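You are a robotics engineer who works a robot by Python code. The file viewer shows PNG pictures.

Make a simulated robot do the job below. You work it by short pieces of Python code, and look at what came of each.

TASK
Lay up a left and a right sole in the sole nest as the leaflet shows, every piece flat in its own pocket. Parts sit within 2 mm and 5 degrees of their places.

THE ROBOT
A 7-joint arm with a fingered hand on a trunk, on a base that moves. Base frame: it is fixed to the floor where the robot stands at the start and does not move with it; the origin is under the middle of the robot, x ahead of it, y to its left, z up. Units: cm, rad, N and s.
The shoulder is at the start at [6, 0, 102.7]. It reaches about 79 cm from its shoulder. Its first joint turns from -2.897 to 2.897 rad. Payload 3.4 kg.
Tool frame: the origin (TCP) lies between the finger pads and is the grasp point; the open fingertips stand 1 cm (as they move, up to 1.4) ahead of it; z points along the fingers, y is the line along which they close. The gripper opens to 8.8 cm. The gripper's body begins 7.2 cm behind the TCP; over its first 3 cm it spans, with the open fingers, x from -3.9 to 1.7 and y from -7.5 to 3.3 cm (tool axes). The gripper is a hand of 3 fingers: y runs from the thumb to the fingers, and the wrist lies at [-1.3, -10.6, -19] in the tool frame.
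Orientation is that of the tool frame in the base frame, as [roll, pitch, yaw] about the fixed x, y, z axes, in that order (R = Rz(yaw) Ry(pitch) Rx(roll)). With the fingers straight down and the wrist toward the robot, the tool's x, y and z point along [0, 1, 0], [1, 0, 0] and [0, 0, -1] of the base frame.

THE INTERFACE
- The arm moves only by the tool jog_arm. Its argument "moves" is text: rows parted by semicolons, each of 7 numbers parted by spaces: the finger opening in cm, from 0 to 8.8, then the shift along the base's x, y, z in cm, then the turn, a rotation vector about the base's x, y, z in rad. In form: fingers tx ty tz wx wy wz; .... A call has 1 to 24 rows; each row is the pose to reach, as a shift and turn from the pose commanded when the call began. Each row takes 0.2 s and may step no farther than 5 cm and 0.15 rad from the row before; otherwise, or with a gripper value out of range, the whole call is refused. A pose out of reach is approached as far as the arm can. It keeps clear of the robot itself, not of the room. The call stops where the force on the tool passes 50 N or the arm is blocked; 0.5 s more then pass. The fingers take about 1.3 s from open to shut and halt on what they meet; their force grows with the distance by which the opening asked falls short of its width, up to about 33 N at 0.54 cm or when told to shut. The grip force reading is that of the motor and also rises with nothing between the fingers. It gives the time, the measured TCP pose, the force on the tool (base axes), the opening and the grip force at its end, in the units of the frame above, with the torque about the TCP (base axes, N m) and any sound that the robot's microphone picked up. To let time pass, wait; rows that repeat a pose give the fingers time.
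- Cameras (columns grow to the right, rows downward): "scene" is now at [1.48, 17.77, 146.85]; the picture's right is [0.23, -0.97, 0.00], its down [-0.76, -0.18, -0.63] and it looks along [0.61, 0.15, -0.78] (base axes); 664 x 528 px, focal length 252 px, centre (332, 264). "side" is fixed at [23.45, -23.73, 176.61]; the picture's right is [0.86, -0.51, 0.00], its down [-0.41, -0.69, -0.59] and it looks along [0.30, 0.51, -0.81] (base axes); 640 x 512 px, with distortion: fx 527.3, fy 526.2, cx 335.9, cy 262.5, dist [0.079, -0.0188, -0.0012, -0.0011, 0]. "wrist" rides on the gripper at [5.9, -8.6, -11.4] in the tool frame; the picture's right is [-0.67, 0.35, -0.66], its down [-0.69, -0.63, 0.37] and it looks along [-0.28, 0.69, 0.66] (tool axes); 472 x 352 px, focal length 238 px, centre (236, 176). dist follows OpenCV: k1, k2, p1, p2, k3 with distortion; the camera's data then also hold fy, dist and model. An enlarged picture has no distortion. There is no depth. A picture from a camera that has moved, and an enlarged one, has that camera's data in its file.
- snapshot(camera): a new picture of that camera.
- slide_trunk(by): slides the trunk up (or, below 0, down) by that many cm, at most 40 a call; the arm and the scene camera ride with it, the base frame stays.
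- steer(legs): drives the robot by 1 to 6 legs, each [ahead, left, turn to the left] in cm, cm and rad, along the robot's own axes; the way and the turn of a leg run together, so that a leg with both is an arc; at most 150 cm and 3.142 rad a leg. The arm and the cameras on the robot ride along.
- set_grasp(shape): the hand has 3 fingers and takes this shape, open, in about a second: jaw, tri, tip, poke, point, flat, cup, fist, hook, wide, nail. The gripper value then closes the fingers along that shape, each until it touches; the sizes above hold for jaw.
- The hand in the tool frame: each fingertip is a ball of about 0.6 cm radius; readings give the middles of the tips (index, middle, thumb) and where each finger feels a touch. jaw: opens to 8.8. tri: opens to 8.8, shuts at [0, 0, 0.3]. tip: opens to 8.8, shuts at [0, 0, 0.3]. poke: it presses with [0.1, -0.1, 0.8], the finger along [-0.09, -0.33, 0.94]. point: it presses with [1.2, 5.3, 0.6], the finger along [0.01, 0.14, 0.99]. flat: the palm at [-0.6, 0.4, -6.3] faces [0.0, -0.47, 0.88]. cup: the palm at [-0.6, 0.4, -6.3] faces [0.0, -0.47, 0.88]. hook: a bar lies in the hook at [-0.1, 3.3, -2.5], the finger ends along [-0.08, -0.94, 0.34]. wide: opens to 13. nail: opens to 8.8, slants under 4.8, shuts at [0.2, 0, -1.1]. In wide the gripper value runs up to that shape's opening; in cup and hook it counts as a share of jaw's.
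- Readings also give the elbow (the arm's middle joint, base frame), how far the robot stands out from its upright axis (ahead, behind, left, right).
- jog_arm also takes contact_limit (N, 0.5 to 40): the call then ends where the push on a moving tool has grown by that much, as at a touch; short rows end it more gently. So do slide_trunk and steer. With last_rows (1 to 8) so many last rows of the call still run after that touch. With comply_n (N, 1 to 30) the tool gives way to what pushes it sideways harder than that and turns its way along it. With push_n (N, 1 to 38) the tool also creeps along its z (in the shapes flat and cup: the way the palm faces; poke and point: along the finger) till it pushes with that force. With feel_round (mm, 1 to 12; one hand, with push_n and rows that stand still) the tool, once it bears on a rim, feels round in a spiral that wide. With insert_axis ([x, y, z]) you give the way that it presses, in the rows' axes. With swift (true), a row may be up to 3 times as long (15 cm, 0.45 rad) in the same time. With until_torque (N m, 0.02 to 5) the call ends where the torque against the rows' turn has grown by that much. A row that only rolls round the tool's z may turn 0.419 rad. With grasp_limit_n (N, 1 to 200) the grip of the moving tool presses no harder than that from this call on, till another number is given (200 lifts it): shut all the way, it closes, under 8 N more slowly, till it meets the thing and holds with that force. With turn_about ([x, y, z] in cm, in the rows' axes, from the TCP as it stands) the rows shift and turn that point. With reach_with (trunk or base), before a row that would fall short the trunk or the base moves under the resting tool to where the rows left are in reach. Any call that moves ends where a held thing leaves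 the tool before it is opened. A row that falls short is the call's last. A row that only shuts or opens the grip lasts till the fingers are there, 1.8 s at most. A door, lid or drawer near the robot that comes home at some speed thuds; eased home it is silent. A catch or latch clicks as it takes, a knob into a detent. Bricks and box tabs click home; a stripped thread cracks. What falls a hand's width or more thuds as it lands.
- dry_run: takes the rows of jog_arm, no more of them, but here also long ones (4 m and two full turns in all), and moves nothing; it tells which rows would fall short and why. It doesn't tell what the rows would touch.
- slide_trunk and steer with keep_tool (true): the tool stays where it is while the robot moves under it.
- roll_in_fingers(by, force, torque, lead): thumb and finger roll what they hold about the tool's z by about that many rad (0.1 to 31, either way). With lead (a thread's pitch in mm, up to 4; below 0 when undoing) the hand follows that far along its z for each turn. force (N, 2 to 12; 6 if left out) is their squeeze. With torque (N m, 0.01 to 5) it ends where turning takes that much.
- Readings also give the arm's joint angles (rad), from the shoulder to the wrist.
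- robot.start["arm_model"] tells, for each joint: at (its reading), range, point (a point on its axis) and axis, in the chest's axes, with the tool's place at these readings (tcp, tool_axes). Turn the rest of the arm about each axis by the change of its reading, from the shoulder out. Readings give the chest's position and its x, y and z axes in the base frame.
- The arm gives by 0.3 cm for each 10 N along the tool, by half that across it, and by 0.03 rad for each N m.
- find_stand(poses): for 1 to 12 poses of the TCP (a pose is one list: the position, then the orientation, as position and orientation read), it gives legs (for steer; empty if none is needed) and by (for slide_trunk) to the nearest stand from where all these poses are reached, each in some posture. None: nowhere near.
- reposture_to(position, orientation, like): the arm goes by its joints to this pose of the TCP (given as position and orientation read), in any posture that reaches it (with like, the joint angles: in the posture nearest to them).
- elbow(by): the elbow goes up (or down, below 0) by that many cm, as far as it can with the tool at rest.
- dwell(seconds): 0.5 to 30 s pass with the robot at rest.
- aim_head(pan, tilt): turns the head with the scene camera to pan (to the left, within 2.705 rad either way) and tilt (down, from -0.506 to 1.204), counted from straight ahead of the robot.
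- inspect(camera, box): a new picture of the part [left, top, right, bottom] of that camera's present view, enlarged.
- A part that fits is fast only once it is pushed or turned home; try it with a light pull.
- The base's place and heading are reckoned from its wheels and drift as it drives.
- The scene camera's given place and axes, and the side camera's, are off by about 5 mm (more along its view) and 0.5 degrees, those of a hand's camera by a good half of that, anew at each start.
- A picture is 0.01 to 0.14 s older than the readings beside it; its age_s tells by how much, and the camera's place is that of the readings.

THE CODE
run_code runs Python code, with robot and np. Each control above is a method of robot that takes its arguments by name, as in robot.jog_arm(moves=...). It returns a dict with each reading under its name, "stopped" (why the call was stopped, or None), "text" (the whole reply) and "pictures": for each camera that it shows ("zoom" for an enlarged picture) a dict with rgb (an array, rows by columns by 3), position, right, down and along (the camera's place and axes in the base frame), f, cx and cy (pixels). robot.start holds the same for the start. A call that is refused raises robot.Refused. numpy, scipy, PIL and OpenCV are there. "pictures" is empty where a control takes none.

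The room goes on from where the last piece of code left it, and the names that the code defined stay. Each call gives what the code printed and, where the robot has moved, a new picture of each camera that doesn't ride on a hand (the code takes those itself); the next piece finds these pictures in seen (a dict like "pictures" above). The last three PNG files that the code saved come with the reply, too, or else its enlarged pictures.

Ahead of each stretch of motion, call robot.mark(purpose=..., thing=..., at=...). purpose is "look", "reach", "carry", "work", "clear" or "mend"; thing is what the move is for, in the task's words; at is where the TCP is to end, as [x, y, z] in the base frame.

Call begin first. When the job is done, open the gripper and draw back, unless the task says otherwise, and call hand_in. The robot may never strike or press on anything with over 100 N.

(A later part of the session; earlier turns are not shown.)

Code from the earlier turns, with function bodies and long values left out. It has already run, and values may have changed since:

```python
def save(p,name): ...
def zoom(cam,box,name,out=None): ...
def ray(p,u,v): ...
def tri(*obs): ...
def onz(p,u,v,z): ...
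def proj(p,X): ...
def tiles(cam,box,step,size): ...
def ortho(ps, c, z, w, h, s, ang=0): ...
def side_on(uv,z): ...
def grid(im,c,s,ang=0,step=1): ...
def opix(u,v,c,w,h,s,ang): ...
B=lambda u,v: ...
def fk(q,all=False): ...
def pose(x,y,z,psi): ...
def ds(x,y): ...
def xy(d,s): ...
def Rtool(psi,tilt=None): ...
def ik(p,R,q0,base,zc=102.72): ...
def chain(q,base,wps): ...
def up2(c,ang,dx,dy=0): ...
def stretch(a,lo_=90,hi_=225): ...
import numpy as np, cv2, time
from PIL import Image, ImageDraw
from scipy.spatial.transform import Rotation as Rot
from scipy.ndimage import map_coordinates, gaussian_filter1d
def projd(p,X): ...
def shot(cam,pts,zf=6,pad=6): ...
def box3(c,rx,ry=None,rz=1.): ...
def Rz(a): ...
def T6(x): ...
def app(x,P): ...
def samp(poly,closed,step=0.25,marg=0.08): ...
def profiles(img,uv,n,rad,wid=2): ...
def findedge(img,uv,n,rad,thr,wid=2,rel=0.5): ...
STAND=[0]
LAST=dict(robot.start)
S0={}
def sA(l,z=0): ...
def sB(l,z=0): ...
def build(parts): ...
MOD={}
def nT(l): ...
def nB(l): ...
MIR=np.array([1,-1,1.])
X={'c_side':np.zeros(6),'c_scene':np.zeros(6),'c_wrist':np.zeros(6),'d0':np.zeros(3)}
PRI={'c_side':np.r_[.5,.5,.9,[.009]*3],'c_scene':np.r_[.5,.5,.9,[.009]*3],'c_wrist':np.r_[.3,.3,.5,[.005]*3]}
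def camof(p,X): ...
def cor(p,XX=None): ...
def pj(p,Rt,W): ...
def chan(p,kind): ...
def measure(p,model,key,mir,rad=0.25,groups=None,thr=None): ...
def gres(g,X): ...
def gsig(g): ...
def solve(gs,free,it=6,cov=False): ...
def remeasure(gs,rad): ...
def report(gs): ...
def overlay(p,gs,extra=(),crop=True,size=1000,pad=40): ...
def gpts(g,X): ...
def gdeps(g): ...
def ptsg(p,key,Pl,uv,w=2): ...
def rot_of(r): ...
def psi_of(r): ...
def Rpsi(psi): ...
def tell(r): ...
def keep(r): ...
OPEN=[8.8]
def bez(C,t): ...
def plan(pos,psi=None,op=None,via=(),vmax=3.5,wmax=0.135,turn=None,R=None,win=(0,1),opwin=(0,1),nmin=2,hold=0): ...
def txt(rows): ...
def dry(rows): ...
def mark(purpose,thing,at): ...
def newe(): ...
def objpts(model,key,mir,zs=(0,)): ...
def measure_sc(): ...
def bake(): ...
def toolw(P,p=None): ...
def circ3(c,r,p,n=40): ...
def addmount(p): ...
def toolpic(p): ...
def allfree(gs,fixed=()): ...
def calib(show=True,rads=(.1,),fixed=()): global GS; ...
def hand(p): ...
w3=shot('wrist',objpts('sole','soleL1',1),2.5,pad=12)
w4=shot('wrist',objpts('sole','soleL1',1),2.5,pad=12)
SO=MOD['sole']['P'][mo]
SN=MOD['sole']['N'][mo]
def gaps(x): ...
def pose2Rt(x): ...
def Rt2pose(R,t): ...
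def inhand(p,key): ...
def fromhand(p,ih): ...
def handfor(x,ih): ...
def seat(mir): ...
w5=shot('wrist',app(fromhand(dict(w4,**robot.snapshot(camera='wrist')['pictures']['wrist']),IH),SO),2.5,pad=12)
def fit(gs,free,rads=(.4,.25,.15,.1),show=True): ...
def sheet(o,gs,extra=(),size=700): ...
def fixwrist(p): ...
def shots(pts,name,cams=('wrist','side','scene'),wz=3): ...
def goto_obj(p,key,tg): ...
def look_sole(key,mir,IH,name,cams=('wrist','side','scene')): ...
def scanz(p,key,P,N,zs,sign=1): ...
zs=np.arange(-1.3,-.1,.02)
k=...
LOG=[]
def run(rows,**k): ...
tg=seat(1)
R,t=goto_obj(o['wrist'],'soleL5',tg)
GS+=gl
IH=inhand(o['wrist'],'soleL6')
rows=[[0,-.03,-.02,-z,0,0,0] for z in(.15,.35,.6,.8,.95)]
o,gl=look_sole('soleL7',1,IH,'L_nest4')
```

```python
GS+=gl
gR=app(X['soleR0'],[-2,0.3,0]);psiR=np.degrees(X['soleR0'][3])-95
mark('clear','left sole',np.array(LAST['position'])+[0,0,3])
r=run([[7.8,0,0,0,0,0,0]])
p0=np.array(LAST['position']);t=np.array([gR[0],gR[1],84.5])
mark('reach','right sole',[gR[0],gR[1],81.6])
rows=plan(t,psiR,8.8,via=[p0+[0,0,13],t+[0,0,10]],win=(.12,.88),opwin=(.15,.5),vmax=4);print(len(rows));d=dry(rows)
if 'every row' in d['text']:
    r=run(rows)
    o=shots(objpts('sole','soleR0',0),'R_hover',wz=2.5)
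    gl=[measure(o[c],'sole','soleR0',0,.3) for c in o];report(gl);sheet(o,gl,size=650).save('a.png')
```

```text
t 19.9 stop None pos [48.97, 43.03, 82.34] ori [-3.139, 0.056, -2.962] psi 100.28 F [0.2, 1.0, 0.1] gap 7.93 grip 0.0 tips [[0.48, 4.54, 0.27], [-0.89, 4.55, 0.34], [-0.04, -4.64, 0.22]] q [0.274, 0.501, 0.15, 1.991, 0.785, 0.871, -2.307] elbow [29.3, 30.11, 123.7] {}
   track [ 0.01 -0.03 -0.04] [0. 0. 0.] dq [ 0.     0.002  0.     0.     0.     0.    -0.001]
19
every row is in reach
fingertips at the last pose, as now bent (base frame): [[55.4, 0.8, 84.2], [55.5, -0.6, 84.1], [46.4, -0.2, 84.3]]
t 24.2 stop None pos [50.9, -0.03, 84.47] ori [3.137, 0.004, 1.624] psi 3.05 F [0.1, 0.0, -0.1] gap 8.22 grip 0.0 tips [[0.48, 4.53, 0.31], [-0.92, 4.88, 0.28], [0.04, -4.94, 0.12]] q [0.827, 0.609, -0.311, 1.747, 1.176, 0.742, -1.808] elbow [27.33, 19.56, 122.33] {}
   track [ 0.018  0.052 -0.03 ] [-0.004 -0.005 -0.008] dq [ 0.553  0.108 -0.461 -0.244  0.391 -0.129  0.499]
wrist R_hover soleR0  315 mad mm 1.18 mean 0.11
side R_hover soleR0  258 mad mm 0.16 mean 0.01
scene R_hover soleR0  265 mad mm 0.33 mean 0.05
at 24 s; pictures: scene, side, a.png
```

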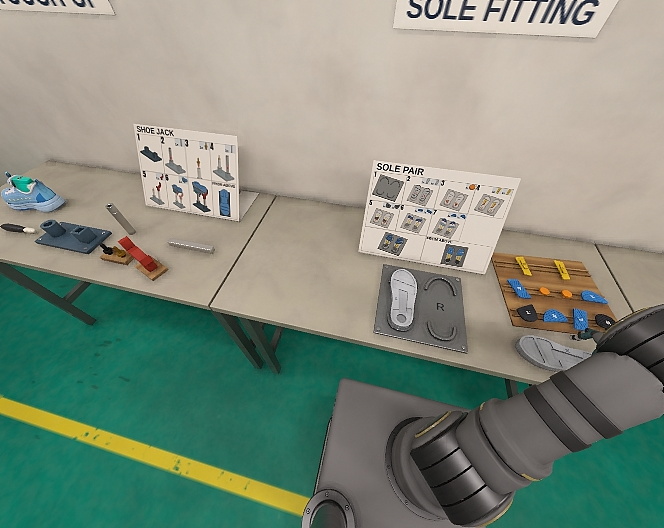

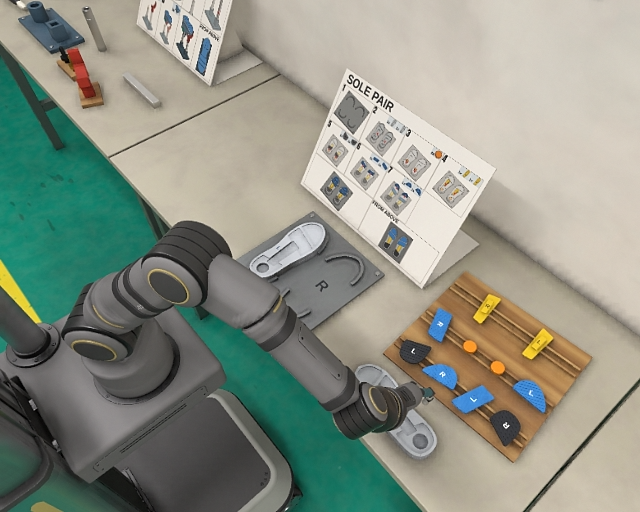

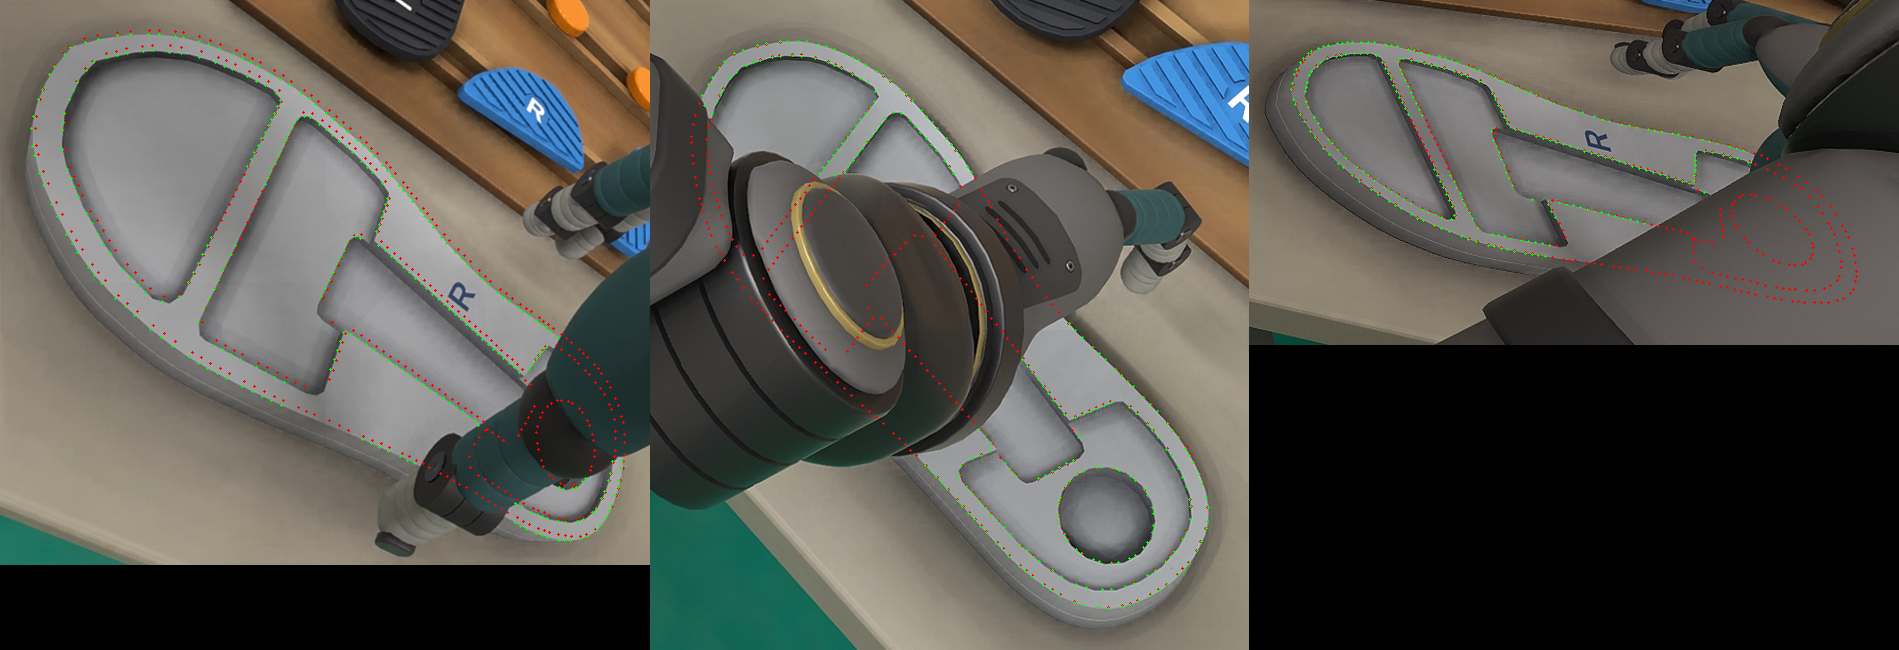

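```python
oR=o
gl=fit(gl,{o['wrist']['e']:None,o['scene']['e']:None},rads=(.3,.2,.1),show=False);GS+=gl
on=shots(np.vstack([objpts('nest','nest',0),objpts('nest','nest',1)]),'L_seated',('side','scene'))
X['soleL']=X['soleL7'][:4].copy()
gl=fit([measure(on[c],'sole','soleL',1,.3) for c in on]+[measure(on[c],'nest','nest',m,.15) for c in on for m in(0,1)],{'soleL':None,on['scene']['e']:None},rads=(.2,.1),show=False);GS+=gl
calib();print(X['soleL']-seat(1))
ob=shot('wrist',box3([70,3,82],12,13),4);ob.update(e=oR['wrist']['e'],name='board_A');ob.update({k:oR['wrist'][k] for k in('position','right','down','along')})
Image.fromarray(ob['rgb']).save('a.png')
```

```text
c_side [ 0.166  0.065  0.11  -0.004 -0.    -0.   ] [0.09  0.07  0.095 0.    0.001 0.001]
c_scene [ 0.569 -0.256 -0.307 -0.006  0.002 -0.   ] [0.051 0.056 0.07  0.001 0.001 0.001]
c_wrist [ 0.179 -0.122 -0.378 -0.003 -0.004 -0.001] [0.025 0.022 0.042 0.001 0.001 0.001]
d0 [-0.104  0.3    0.005] [0.046 0.055 0.001]
nest [52.531 38.239 81.662  0.187] [0.03  0.033 0.043 0.001]
soleR0 [50.83   1.853 82.131  1.718] [0.047 0.051 0.048 0.001]
soleL0 [46.098 77.543 82.046  0.223] [0.03  0.041 0.048 0.001]
sc [1.] [0.001]
e1 [ 0.015  0.032  0.073 -0.001  0.002  0.   ] [0.041 0.043 0.042 0.001 0.001 0.001]
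e2 [-0.018  0.011  0.01   0.001 -0.001 -0.   ] [0.035 0.041 0.041 0.001 0.001 0.001]
e3 [ 0.016  0.015 -0.025  0.    -0.     0.   ] [0.033 0.032 0.035 0.001 0.001 0.001]
e4 [-0.016 -0.03   0.025  0.001 -0.001 -0.   ] [0.041 0.043 0.035 0.001 0.001 0.001]
e5 [ 0.012 -0.09  -0.    -0.     0.    -0.001] [0.026 0.029 0.031 0.001 0.001 0.001]
e6 [ 0.027  0.004 -0.003 -0.    -0.    -0.   ] [0.027 0.027 0.038 0.001 0.001 0.001]
soleL1 [43.121 69.385 82.07   0.105] [0.027 0.035 0.047 0.001]
e7 [-0.017 -0.036 -0.021  0.    -0.    -0.   ] [0.022 0.027 0.028 0.001 0.001 0.001]
e9 [ 0.009  0.011  0.009  0.     0.    -0.   ] [0.022 0.033 0.032 0.001 0.001 0.001]
soleL3 [43.203 69.257 84.479  0.117 -0.002  0.045] [0.027 0.041 0.05  0.001 0.002 0.001]
e10 [ 0.008 -0.03  -0.015  0.    -0.     0.   ] [0.028 0.03  0.04  0.001 0.001 0.001]
e11 [-0.018  0.044 -0.053  0.    -0.001  0.001] [0.02  0.024 0.024 0.001 0.001 0.001]
e12 [-0.013  0.01   0.003 -0.     0.001 -0.   ] [0.023 0.019 0.03  0.001 0.001 0.001]
soleL4 [51.245 43.907 84.452  0.158 -0.008  0.016] [0.028 0.032 0.043 0.001 0.002 0.001]
e13 [ 0.036  0.018  0.024  0.    -0.001 -0.   ] [0.02  0.024 0.024 0.001 0.001 0.001]
e14 [-0.013  0.015  0.005 -0.     0.     0.   ] [0.023 0.019 0.031 0.001 0.001 0.001]
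soleL5 [50.991 43.907 83.9    0.173 -0.002  0.004] [0.028 0.032 0.044 0.001 0.002 0.001]
e15 [-0.005  0.007 -0.036  0.     0.    -0.   ] [0.02  0.024 0.024 0.001 0.001 0.001]
e16 [-0.013  0.008  0.005 -0.     0.    -0.   ] [0.023 0.019 0.03  0.001 0.001 0.001]
soleL6 [51.17  43.791 83.759  0.174 -0.002  0.002] [0.028 0.032 0.044 0.001 0.002 0.001]
e17 [-0.022  0.069  0.014 -0.001  0.001 -0.   ] [0.02  0.024 0.023 0.001 0.001 0.001]
e18 [ 0.     0.001 -0.012 -0.     0.001  0.   ] [0.023 0.019 0.03  0.001 0.001 0.001]
soleL7 [51.153 43.775 82.857  0.182 -0.001 -0.   ] [0.028 0.031 0.043 0.001 0.002 0.001]
e19 [ 0.009 -0.05   0.112  0.001  0.     0.001] [0.041 0.058 0.033 0.001 0.001 0.001]
e20 [ 0.016 -0.017  0.017  0.    -0.     0.   ] [0.031 0.028 0.038 0.001 0.001 0.001]
e21 [-0.014  0.021  0.001  0.    -0.    -0.   ] [0.028 0.019 0.034 0.001 0.001 0.001]
soleL [51.19  43.777 82.817  0.181] [0.028 0.031 0.043 0.001]
scale [np.float64(0.991559875907402)] [array([-1.337, -0.055,  1.822,  0.73 ]), array([ 7.237, -0.807])]
[0.062 0.02  1.155 0.009]
at 24 s; pictures: a.png
```

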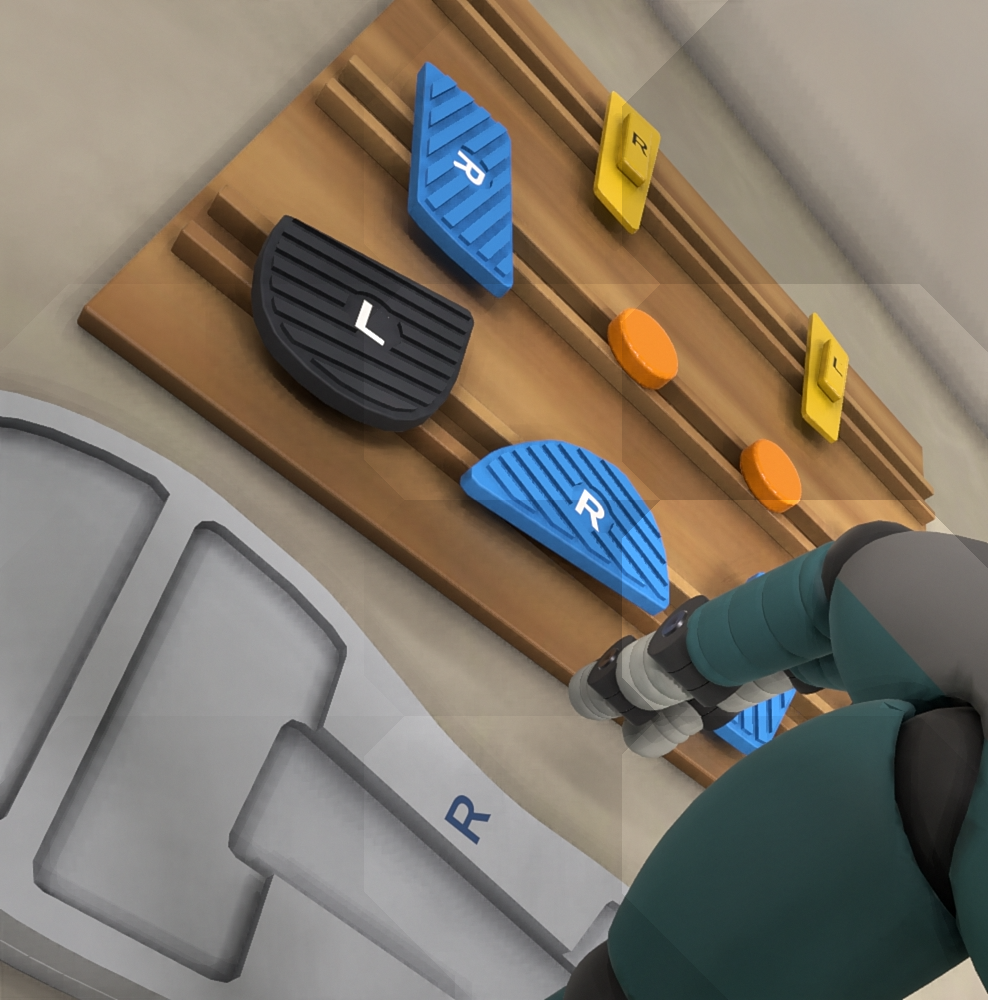

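```python
def ydir(psi): return np.array([np.cos(np.radians(psi)),np.sin(np.radians(psi)),0])
gR=app(X['soleR0'],[-2,0.3,0]);psiR=np.degrees(X['soleR0'][3])-95
t=gR+0.12*ydir(psiR);t[2]=81.55
off=np.array(LAST['position'])-hand(oR['wrist'])[1];print(off)
r=run(plan(t+off,psiR,8.0,vmax=1.5))
r=run([[0,0,0,0,0,0,0]]*3,grasp_limit_n=20)
o=shots(objpts('sole','soleR0',0),'R_grip',('wrist',),wz=2.5);X['soleR2']=np.r_[X['soleR0'],0,0]
gl=fit([measure(o['wrist'],'sole','soleR2',0,.5)],{'soleR2':None},rads=(.5,.4,.25,.15,.1))
IH=inhand(o['wrist'],'soleR2');print(IH[0].as_euler('xyz',degrees=True),IH[1])
sheet(o,gl,size=800).save('a.png')
tg=seat(0);tg[2]=84.7;Rh,th=handfor(tg,IH);p0=np.array(LAST['position'])
rows=plan(th,R=Rh,op=0,via=[p0+[0,0,6],th+[0,0,5]],vmax=3.2,win=(.1,.9));print(len(rows),th);dry(rows)
```

```text
[-0.055  0.117 -0.227]
t 25.5 stop None pos [50.98, -0.14, 81.45] ori [3.136, -0.005, 1.634] psi 3.62 F [-0.6, -0.6, 0.0] gap 7.97 grip 0.1 tips [[0.48, 4.53, 0.31], [-0.9, 4.56, 0.29], [0.0, -4.67, 0.27]] q [0.864, 0.691, -0.272, 1.728, 1.237, 0.721, -1.89] elbow [28.27, 18.41, 120.74] {}
   track [ 0.089 -0.095  0.127] [ 0.005 -0.005  0.003] dq [ 0.037  0.082  0.039 -0.019  0.061 -0.021 -0.082]
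t 27.0 stop None pos [50.98, -0.15, 81.45] ori [3.136, -0.005, 1.634] psi 3.62 F [0.3, 0.6, 0.2] gap 5.81 grip 20.1 tips [[0.47, 3.42, 0.41], [-0.84, 3.51, 0.29], [0.03, -3.6, 0.36]] q [0.864, 0.691, -0.272, 1.728, 1.237, 0.721, -1.892] elbow [28.61, 18.35, 120.59] {'touch': [[0.54, 3.11, 0.32], [-0.97, 3.17, 0.32], [0.0, -3.18, 0.14]]}
   track [ 0.   -0.01  0.  ] [0. 0. 0.] dq [ 0.     0.     0.     0.     0.     0.    -0.002]
wrist R_grip soleR2  192 mad mm 0.10 mean -0.07
soleR2 [50.946  1.986 82.148  1.703 -0.003  0.   ] [0.013 0.014 0.014 0.003 0.002 0.003]
[-179.714   -0.452   -4.003] [ 2.156  0.121 -0.612]
17 [51.099 32.422 84.07 ]
every row is in reach
fingertips at the last pose, as now bent (base frame): [[52.0, 29.3, 83.6], [50.7, 29.0, 83.7], [50.6, 36.0, 83.7]]
at 27 s; pictures: scene, side, a.png
```

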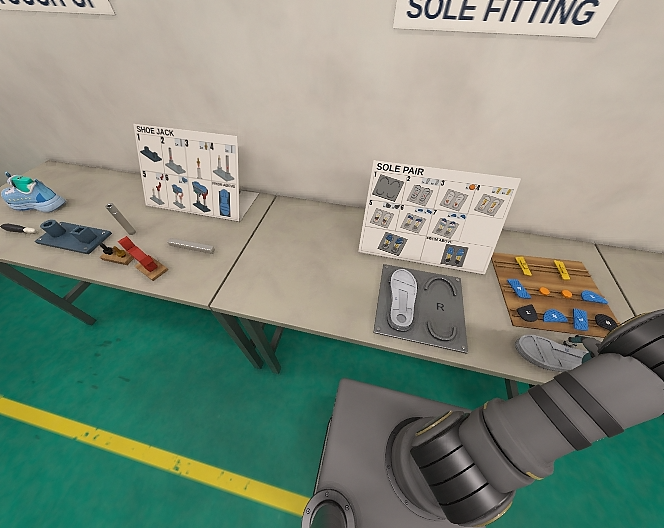

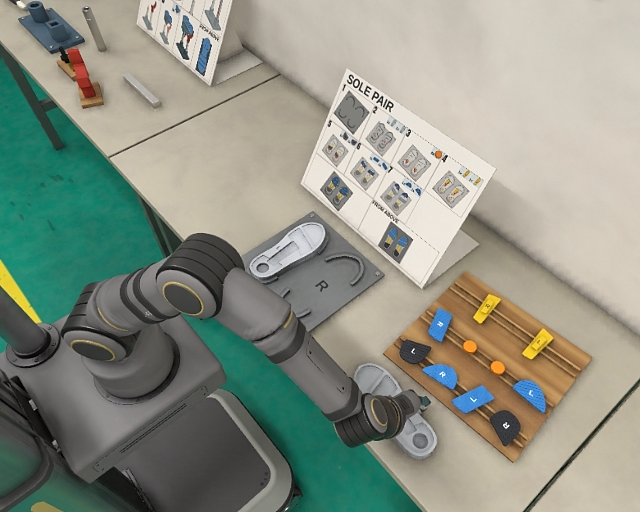

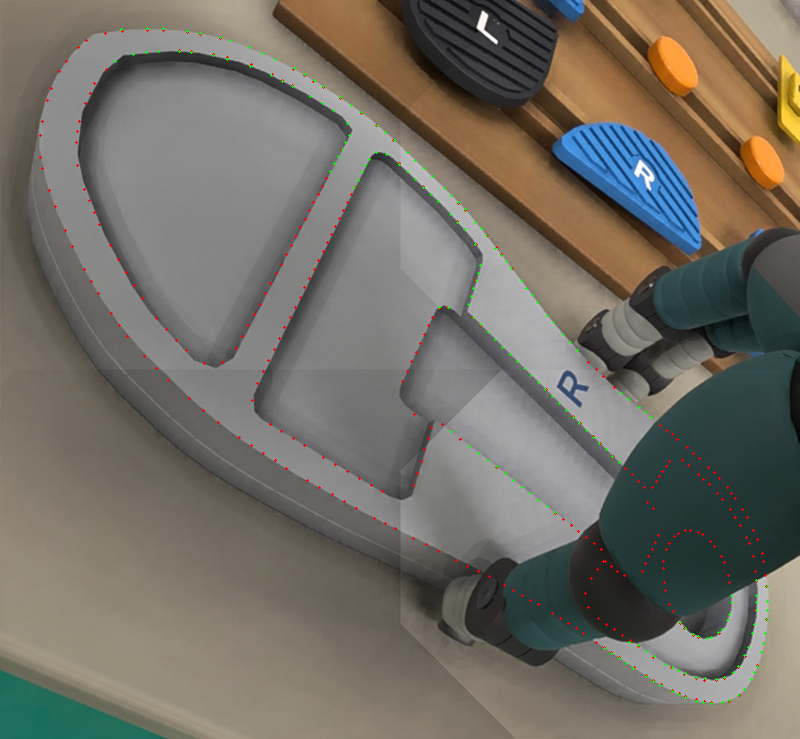

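```python
src=open('lib1.py').read()
i=src.index('def shot(');j=src.index('def box3(')
code=src[i:j].replace("ts.append(robot.inspect(camera=cam,box=[x,y,x+w,y+h])['pictures']['zoom'])",
"""t=dict(robot.inspect(camera=cam,box=[x,y,x+w,y+h])['pictures']['zoom'])
            gain=p['rgb'][y:y+h,x:x+w].mean()/t['rgb'].mean()
            t['rgb']=np.clip(t['rgb']*gain,0,255).astype(np.uint8);ts.append(t)""")
exec(code)
tg=seat(0);tg[2]=84.8;Rh,th=handfor(tg,IH);p0=np.array(LAST['position'])
mark('carry','right sole',th-[0,0,2])
rows=plan(th,R=Rh,op=0,via=[p0+[0,0,7],th+[0,0,5]],vmax=3.2,win=(.1,.9));r=run(rows)
o,gl=look_sole('soleR4',0,IH,'R_nest');sheet(o,gl,size=650).save('a.png')
```

```text
t 31.7 stop None pos [51.07, 32.65, 84.1] ori [-3.138, -0.003, 0.132] psi -82.44 F [0.1, 0.7, -0.6] gap 5.6 grip 19.9 tips [[0.5, 3.36, 0.32], [-0.84, 3.51, 0.29], [0.03, -3.6, 0.36]] q [-1.257, 1.314, -1.452, 2.025, 0.805, 1.002, 1.126] elbow [20.63, 55.89, 109.21] {'touch': [[0.48, 3.08, 0.32], [-1.0, 3.12, 0.33], [0.03, -3.07, 0.23]]}
   track [-0.029  0.228 -0.07 ] [ 0.007  0.006 -0.002] dq [-2.121  0.623 -1.18   0.297 -0.432  0.281  3.018]
wrist R_nest soleR4  196 mad mm 0.08 mean -0.06
side R_nest soleR4  298 mad mm 0.10 mean -0.02
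scene R_nest soleR4  188 mad mm 0.13 mean -0.04
wrist R_nest nest  41 mad mm 0.19 mean 0.13
wrist R_nest nest m 5 mad mm 0.42 mean -0.37
side R_nest nest  80 mad mm 0.33 mean -0.02
side R_nest nest m 23 mad mm 0.31 mean -0.11
scene R_nest nest  76 mad mm 0.22 mean -0.02
scene R_nest nest m 74 mad mm 0.25 mean 0.05
soleR4 [53.274 32.64  84.591  0.183  0.015  0.04 ] [0.005 0.004 0.008 0.001 0.002 0.001]
e23 [-0.013 -0.066 -0.02   0.001  0.     0.001] [0.007 0.006 0.011 0.001 0.001 0.001]
e24 [-0.012  0.027  0.013 -0.     0.    -0.   ] [0.02  0.009 0.034 0.001 0.001 0.001]
err [ 0.028  0.049  2.928 -0.02 ]
at 32 s; pictures: scene, side, a.png
```

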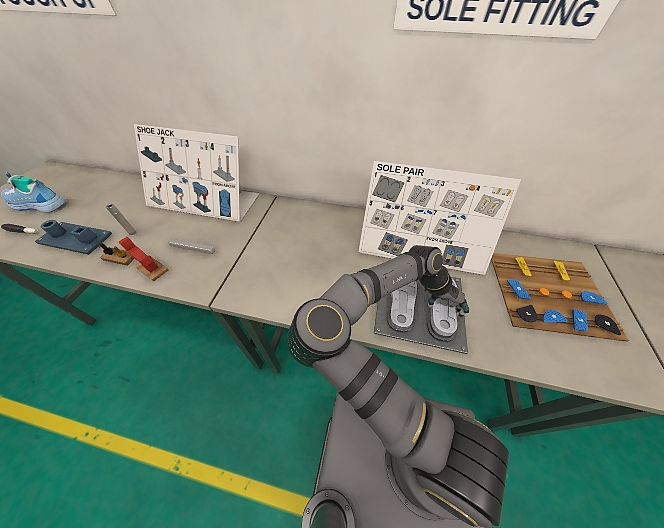

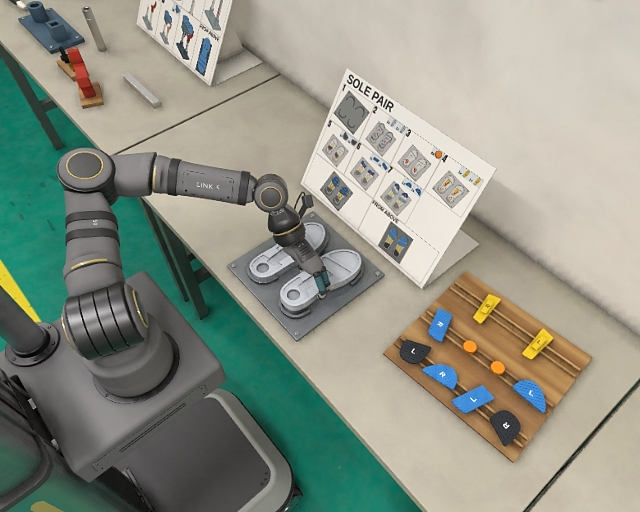

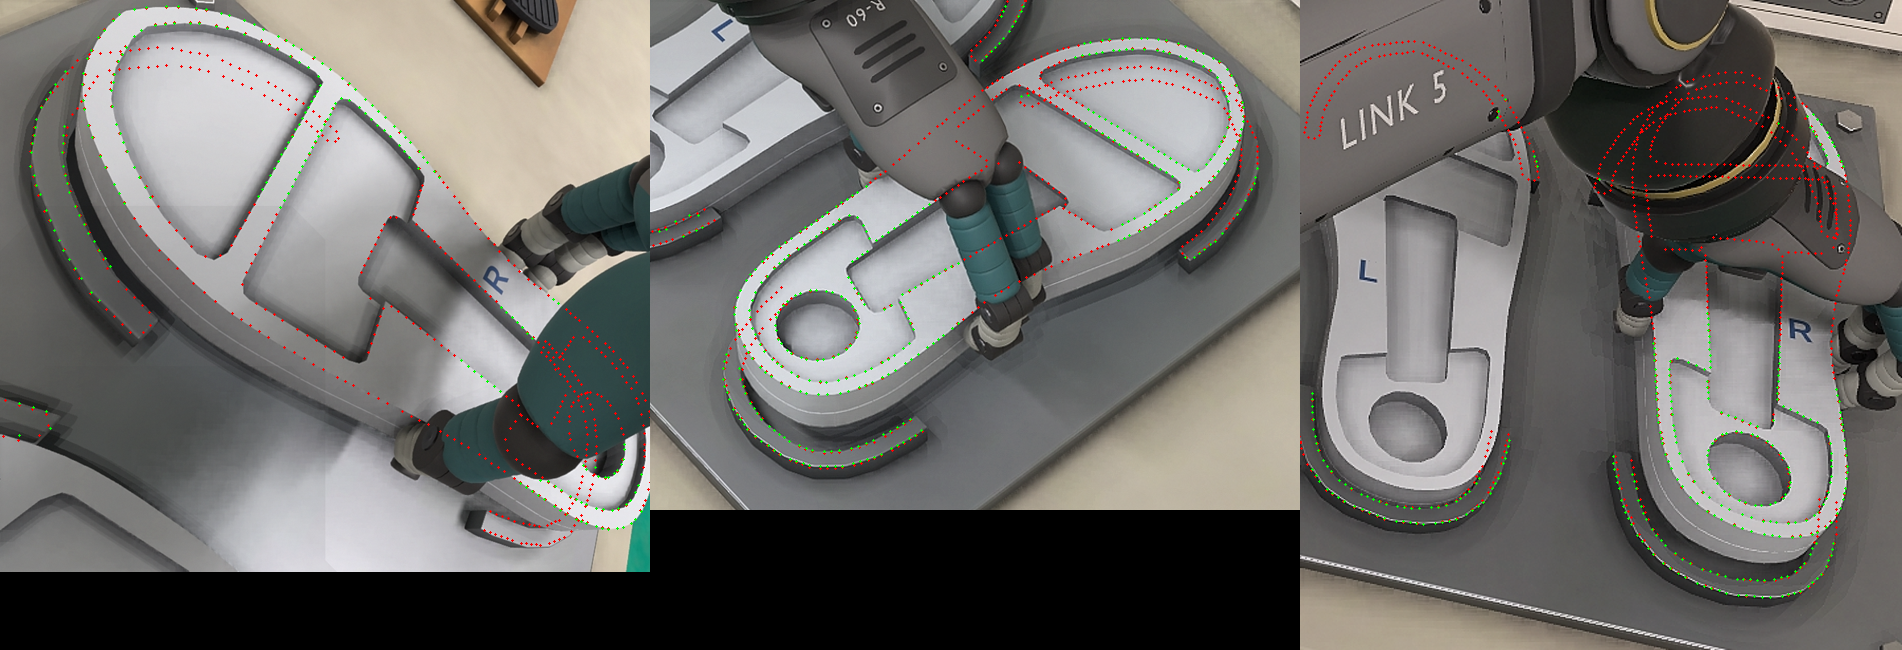

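```python
GS+=gl
IH=inhand(o['wrist'],'soleR4');tg=seat(0);tg[2]=83.87
R,t=goto_obj(o['wrist'],'soleR4',tg);rows=plan(t,R=R,op=0,nmin=4,win=(0,.7),hold=1);print(np.array(rows[-1]))
r=run(rows)
o,gl=look_sole('soleR5',0,IH,'R_nest2');sheet(o,gl,size=500).save('a.png')
```

```text
[ 0.    -0.003 -0.101 -0.805 -0.014 -0.04   0.02 ]
t 32.8 stop None pos [51.05, 32.41, 83.26] ori [3.126, -0.047, 0.149] psi -81.50 F [0.0, -0.3, -0.8] gap 5.6 grip 19.8 tips [[0.5, 3.36, 0.32], [-0.84, 3.51, 0.29], [0.03, -3.6, 0.36]] q [-1.29, 1.332, -1.433, 2.068, 0.836, 0.932, 1.136] elbow [20.12, 56.16, 108.96] {'touch': [[0.48, 3.08, 0.3], [-0.96, 3.05, 0.28], [0.08, -3.04, 0.21]]}
   track [-0.017 -0.139 -0.035] [ 0.001 -0.006 -0.003] dq [-0.033  0.018  0.019  0.043  0.031 -0.07   0.01 ]
wrist R_nest2 soleR5  210 mad mm 0.11 mean -0.07
side R_nest2 soleR5  309 mad mm 0.10 mean -0.02
scene R_nest2 soleR5  211 mad mm 0.13 mean -0.03
wrist R_nest2 nest  25 mad mm 0.37 mean 0.21
side R_nest2 nest  80 mad mm 0.23 mean -0.04
side R_nest2 nest m 31 mad mm 0.41 mean -0.23
scene R_nest2 nest  80 mad mm 0.20 mean -0.08
scene R_nest2 nest m 70 mad mm 0.38 mean -0.01
soleR5 [53.225 32.53  83.937  0.201 -0.001 -0.005] [0.005 0.005 0.009 0.001 0.002 0.001]
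e25 [-0.029  0.013 -0.019  0.     0.     0.   ] [0.007 0.006 0.011 0.001 0.001 0.001]
e26 [-0.022 -0.013  0.058 -0.    -0.001 -0.001] [0.02  0.009 0.032 0.001 0.001 0.001]
err [-0.022 -0.06   2.275 -0.002]
at 33 s; pictures: scene, side, a.png
```

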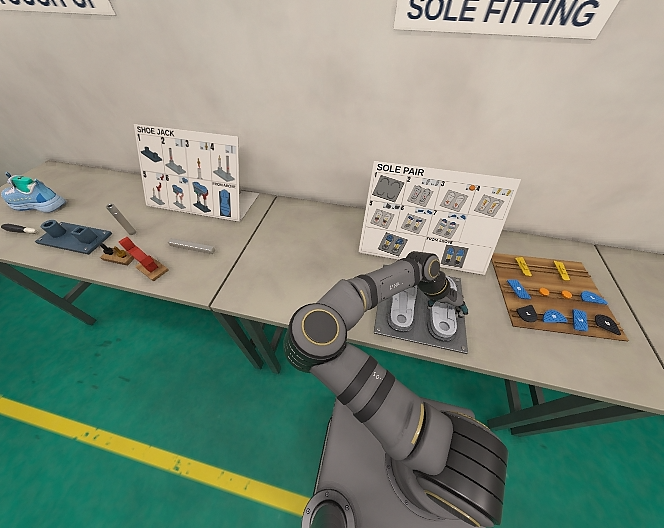

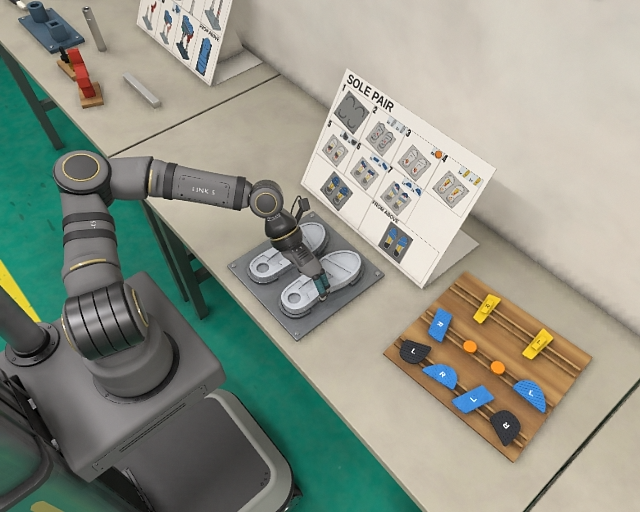

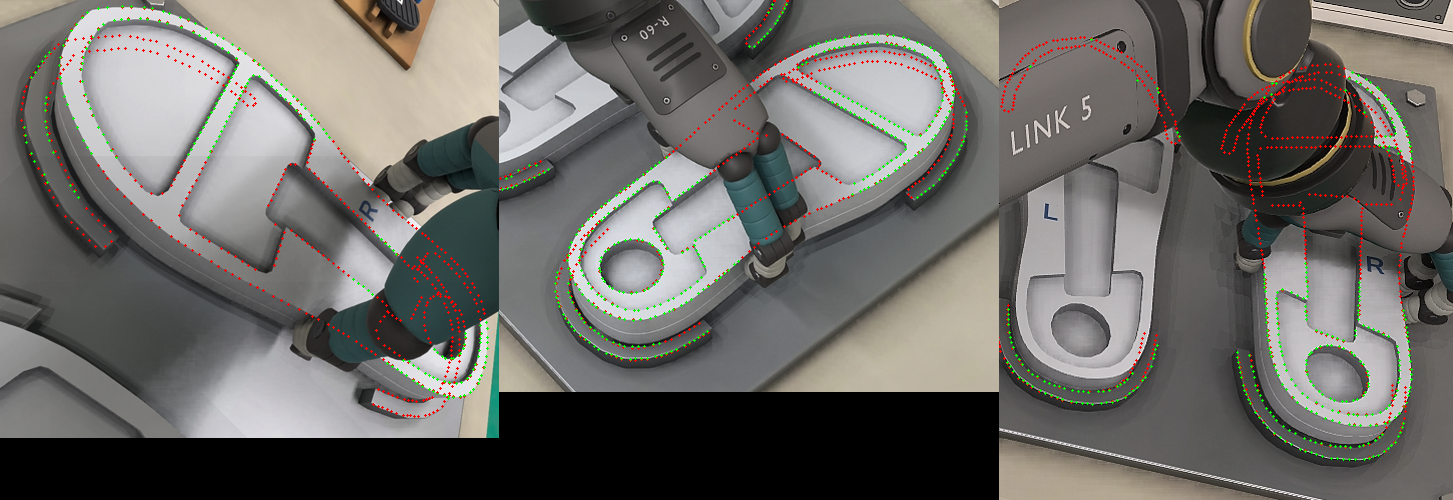

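```python
GS+=gl
IH=inhand(o['wrist'],'soleR5')
rows=[[0,.02,.05,-z,0,0.003,0] for z in(.08,.2,.4,.7,.95,1.1)]
r=run(rows,contact_limit=5)
o,gl=look_sole('soleR6',0,IH,'R_nest3');sheet(o,gl,size=500).save('a.png')
```

```text
t 34.3 stop None pos [51.04, 32.5, 82.22] ori [3.122, -0.037, 0.15] psi -81.45 F [0.3, 0.4, 0.2] gap 5.6 grip 19.5 tips [[0.5, 3.36, 0.32], [-0.84, 3.51, 0.29], [0.03, -3.6, 0.36]] q [-1.276, 1.344, -1.405, 2.056, 0.845, 0.922, 1.145] elbow [20.26, 56.09, 108.24] {'touch': [[0.44, 3.12, 0.26], [-1.02, 3.09, 0.32], [0.08, -3.22, 0.24]]}
   track [-0.03  0.04  0.06] [-0.005  0.006  0.001] dq [ 0.014  0.012  0.028 -0.012  0.009 -0.01   0.009]
wrist R_nest3 soleR6  213 mad mm 0.09 mean -0.07
side R_nest3 soleR6  308 mad mm 0.10 mean -0.01
scene R_nest3 soleR6  215 mad mm 0.15 mean -0.03
wrist R_nest3 nest  44 mad mm 0.26 mean 0.04
side R_nest3 nest  74 mad mm 0.26 mean 0.03
side R_nest3 nest m 31 mad mm 0.42 mean -0.22
scene R_nest3 nest  81 mad mm 0.19 mean 0.03
scene R_nest3 nest m 66 mad mm 0.41 mean -0.06
soleR6 [53.3   32.517 82.944  0.201 -0.007  0.003] [0.005 0.005 0.007 0.001 0.002 0.001]
e27 [ 0.025 -0.089  0.031 -0.    -0.001  0.001] [0.007 0.006 0.009 0.001 0.001 0.001]
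e28 [-0.023 -0.01   0.073 -0.    -0.001 -0.001] [0.02  0.009 0.032 0.001 0.001 0.001]
err [ 0.054 -0.074  1.282 -0.002]
at 34 s; pictures: scene, side, a.png
```

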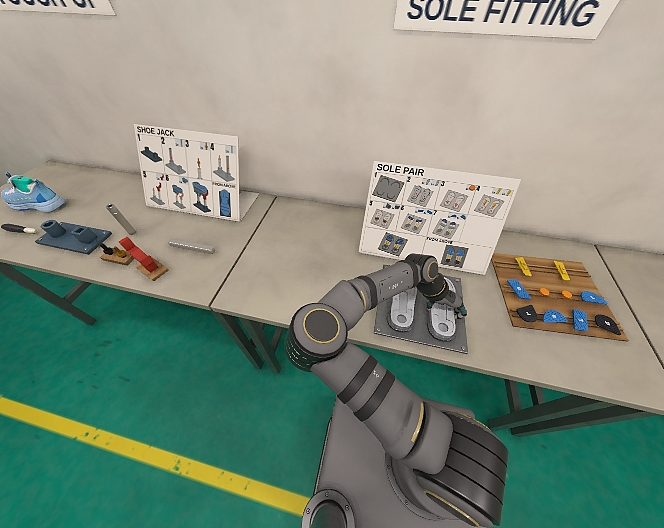

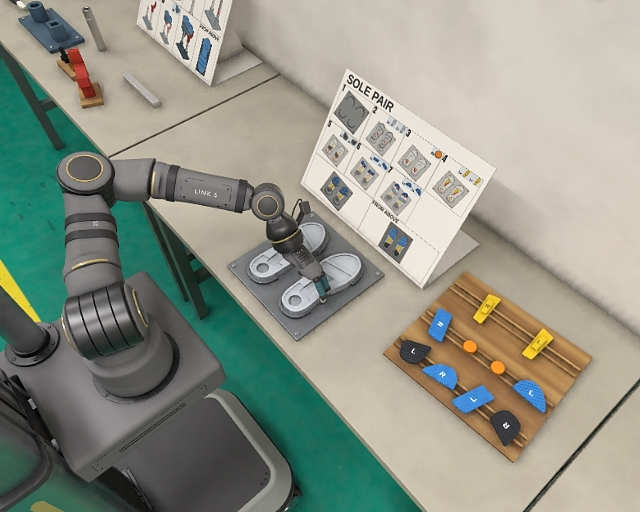

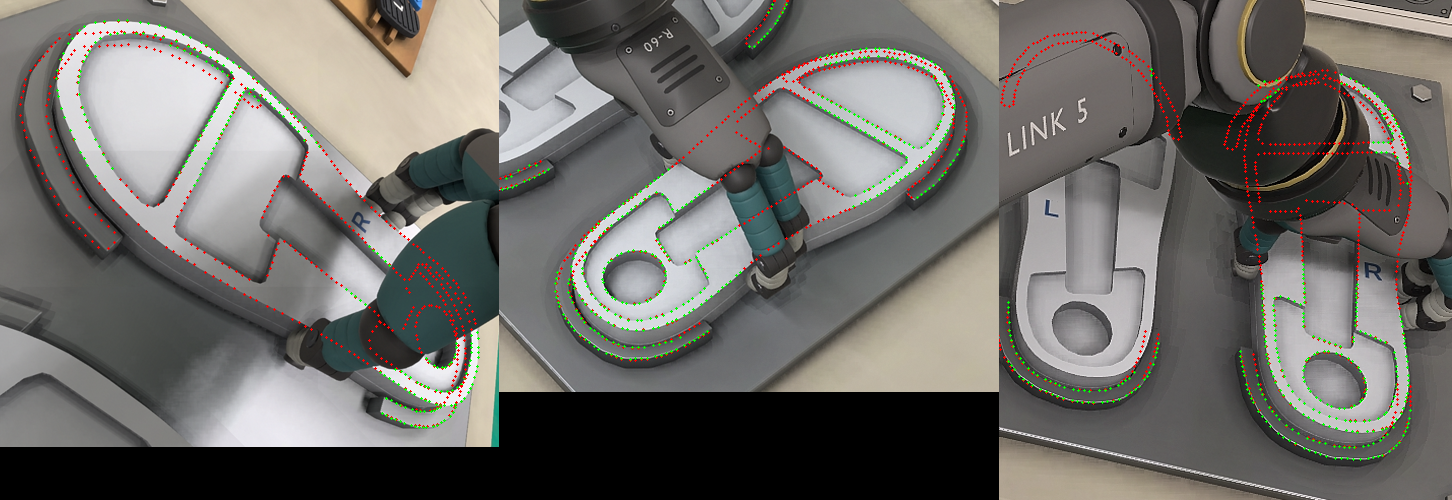

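```python
GS+=gl
r=run([[0,-.04,.07,-.07,0,0,0],[0,-.04,.07,-.14,0,0,0]])
mark('clear','right sole',np.array(LAST['position'])+[0,0,8])
r=run([[7.8,0,0,0,0,0,0]])
p0=np.array(LAST['position'])
rows=plan(p0+[0,-3,9],-45,6.5,via=[p0+[0,0,6]],win=(.25,1),opwin=(.3,1),vmax=3);dry(rows);r=run(rows)
on=shots(np.vstack([objpts('nest','nest',0),objpts('nest','nest',1)]),'R_seated',wz=3)
X['soleR']=X['soleR6'][:4].copy();X['soleR'][2]=82.82
gl=fit([measure(on[c],'sole',k,m,.3) for c in on for k,m in(('soleR',0),('soleL',1))]+[measure(on[c],'nest','nest',m,.15) for c in on for m in(0,1)],{'soleR':None,on['scene']['e']:None,on['wrist']['e']:None},rads=(.2,.1));GS+=gl
calib(show=False);print(X['soleL']-seat(1),X['soleR']-seat(0),X['c_wrist'])
sheet(on,gl,size=600).save('a.png')
```

```text
t 34.8 stop None pos [51.16, 32.47, 82.3] ori [3.122, -0.037, 0.15] psi -81.45 F [0.2, -0.9, 1.3] gap 5.59 grip 20.1 tips [[0.5, 3.36, 0.32], [-0.84, 3.51, 0.29], [0.03, -3.6, 0.36]] q [-1.278, 1.346, -1.403, 2.056, 0.845, 0.92, 1.147] elbow [20.26, 56.09, 108.24] {'touch': [[0.48, 3.07, 0.35], [-1.04, 3.19, 0.21], [0.13, -3.05, 0.23]]}
   track [ 0.16 -0.1   0.22] [0. 0. 0.] dq [-0.002  0.002  0.002  0.     0.    -0.002  0.002]
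t 36.0 stop None pos [51.15, 32.65, 82.13] ori [3.122, -0.037, 0.15] psi -81.45 F [-0.6, -0.2, 0.0] gap 7.95 grip 0.1 tips [[0.5, 4.56, 0.22], [-0.96, 4.52, 0.39], [0.01, -4.65, 0.36]] q [-1.279, 1.347, -1.4, 2.056, 0.846, 0.92, 1.15] elbow [19.82, 56.05, 108.18] {}
   track [-0.01  0.18 -0.17] [0. 0. 0.] dq [-0.001  0.001  0.003  0.     0.001  0.     0.003]
every row is in reach
fingertips at the last pose, as now bent (base frame): [[54.6, 26.8, 90.7], [53.6, 25.8, 90.6], [47.8, 32.8, 90.7]]
t 38.2 stop None pos [51.08, 29.46, 91.07] ori [-3.141, -0.004, 0.783] psi -45.14 F [0.3, -0.1, -1.0] gap 6.29 grip 0.0 tips [[0.5, 3.97, 0.31], [-0.85, 3.91, 0.26], [-0.03, -3.91, 0.23]] q [-1.417, 0.84, -1.663, 2.302, 0.728, 0.536, 0.332] elbow [16.8, 50.22, 120.49] {}
   track [-0.07 -0.19 -0.06] [ 0.003 -0.002 -0.002] dq [-0.138 -0.507 -0.263  0.246 -0.118 -0.384 -0.818]
wrist R_seated soleR  409 mad mm 0.08 mean -0.03
side R_seated soleR  303 mad mm 0.10 mean -0.02
side R_seated soleL m 249 mad mm 0.13 mean -0.06
scene R_seated soleR  227 mad mm 0.13 mean -0.02
scene R_seated soleL m 37 mad mm 0.20 mean -0.15
wrist R_seated nest  60 mad mm 0.41 mean 0.22
side R_seated nest  74 mad mm 0.30 mean -0.05
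side R_seated nest m 77 mad mm 0.16 mean -0.07
scene R_seated nest  72 mad mm 0.19 mean 0.09
scene R_seated nest m 38 mad mm 0.41 mean -0.07
soleR [53.271 32.583 82.852  0.198] [0.004 0.005 0.007 0.001]
e30 [-0.011  0.     0.031 -0.     0.    -0.001] [0.02  0.012 0.034 0.001 0.001 0.001]
e29 [ 0.01  -0.005 -0.058  0.    -0.     0.002] [0.011 0.011 0.009 0.001 0.001 0.001]
[0.056 0.008 1.162 0.01 ] [ 0.031 -0.012  1.183 -0.004] [ 0.189 -0.118 -0.36  -0.003 -0.004 -0.001]
at 38 s; pictures: scene, side, a.png
```

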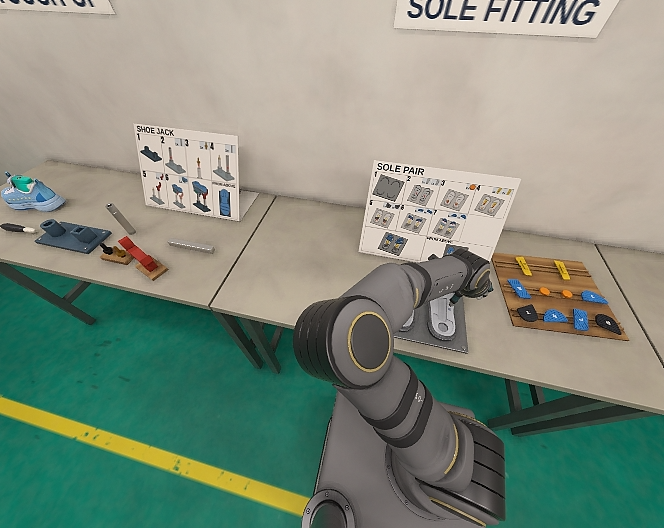

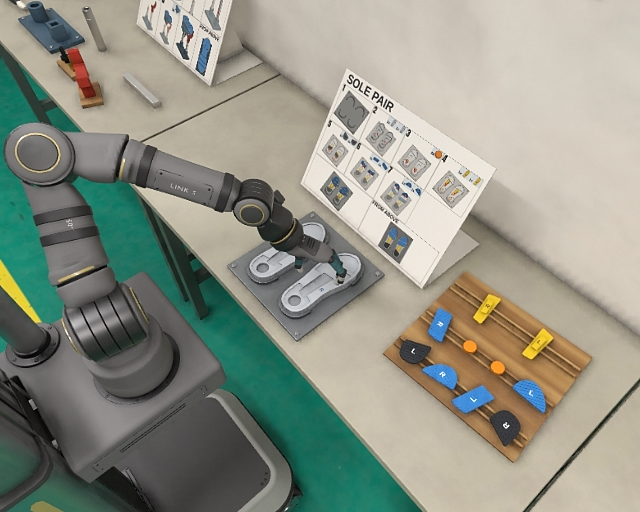

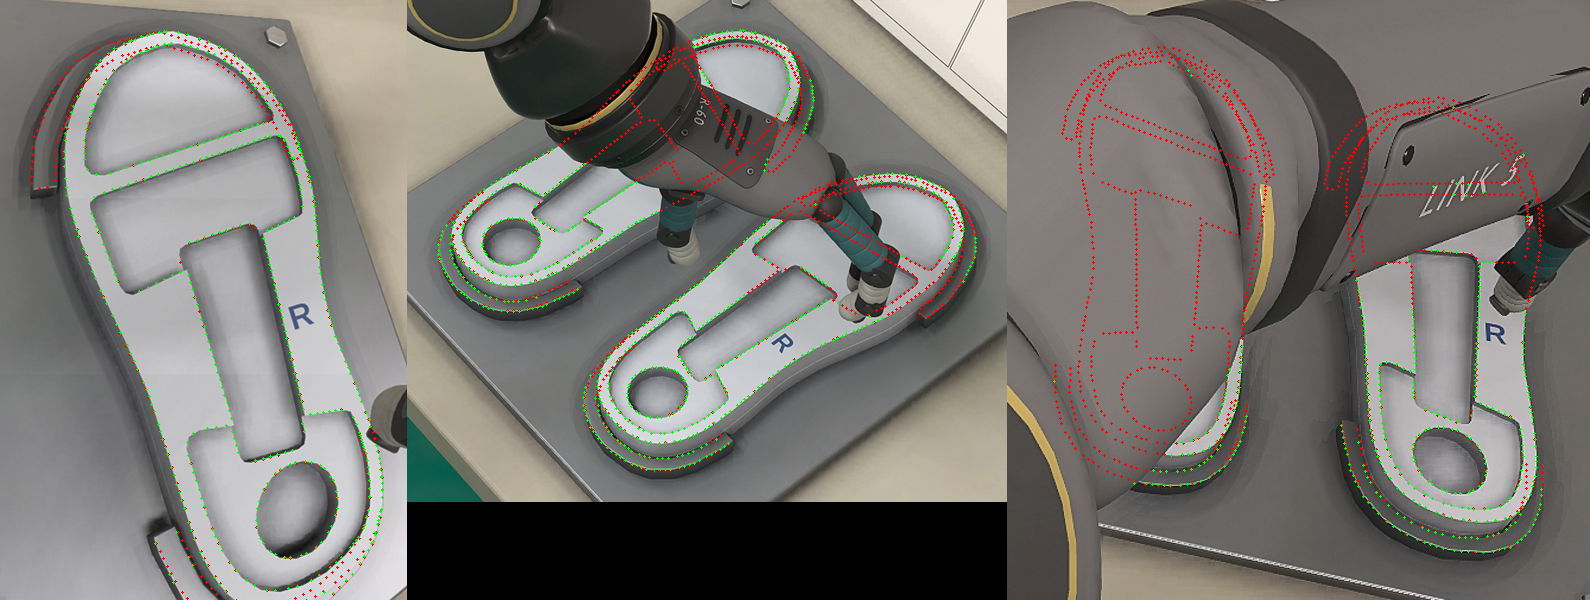

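```python
mark('reach','first heel disc',[71.5,4.5,82.3])
r=keep(robot.steer(legs=[[5.5,-29,0]]));print(r['robot x, y, heading'])
STAND[0]=2;X['d2']=np.zeros(3);PRI['d1']=np.array([1,1,.02])
on=shots(np.vstack([objpts('nest','nest',0),objpts('nest','nest',1)]),'B_nest',('side','scene'))
gl=[measure(on['scene'],'sole',k,m,.6) for k,m in(('soleR',0),('soleL',1))];report(gl)
obB=shots(box3([73,1,82],15,16),'B_board',wz=3.5)
overlay(on['scene'],gl).save('a.png');Image.fromarray(obB['wrist']['rgb']).save('b.png')
```

```text
t 40.5 stop None pos [61.81, 1.81, 90.97] ori [3.141, -0.005, 0.782] psi -45.19 F [-0.3, -0.3, -0.8] gap 6.3 grip 0.0 tips [[0.5, 3.97, 0.31], [-0.85, 3.91, 0.26], [-0.03, -3.91, 0.23]] q [-1.417, 0.84, -1.663, 2.302, 0.728, 0.536, 0.333] elbow [27.73, 22.48, 120.54] {}
[19.02, 2.75, 0.181]
scene B_nest soleR  168 mad mm 0.15 mean 0.01
scene B_nest soleL m 376 mad mm 0.22 mean 0.01
at 40 s; pictures: scene, side, a.png, b.png
```

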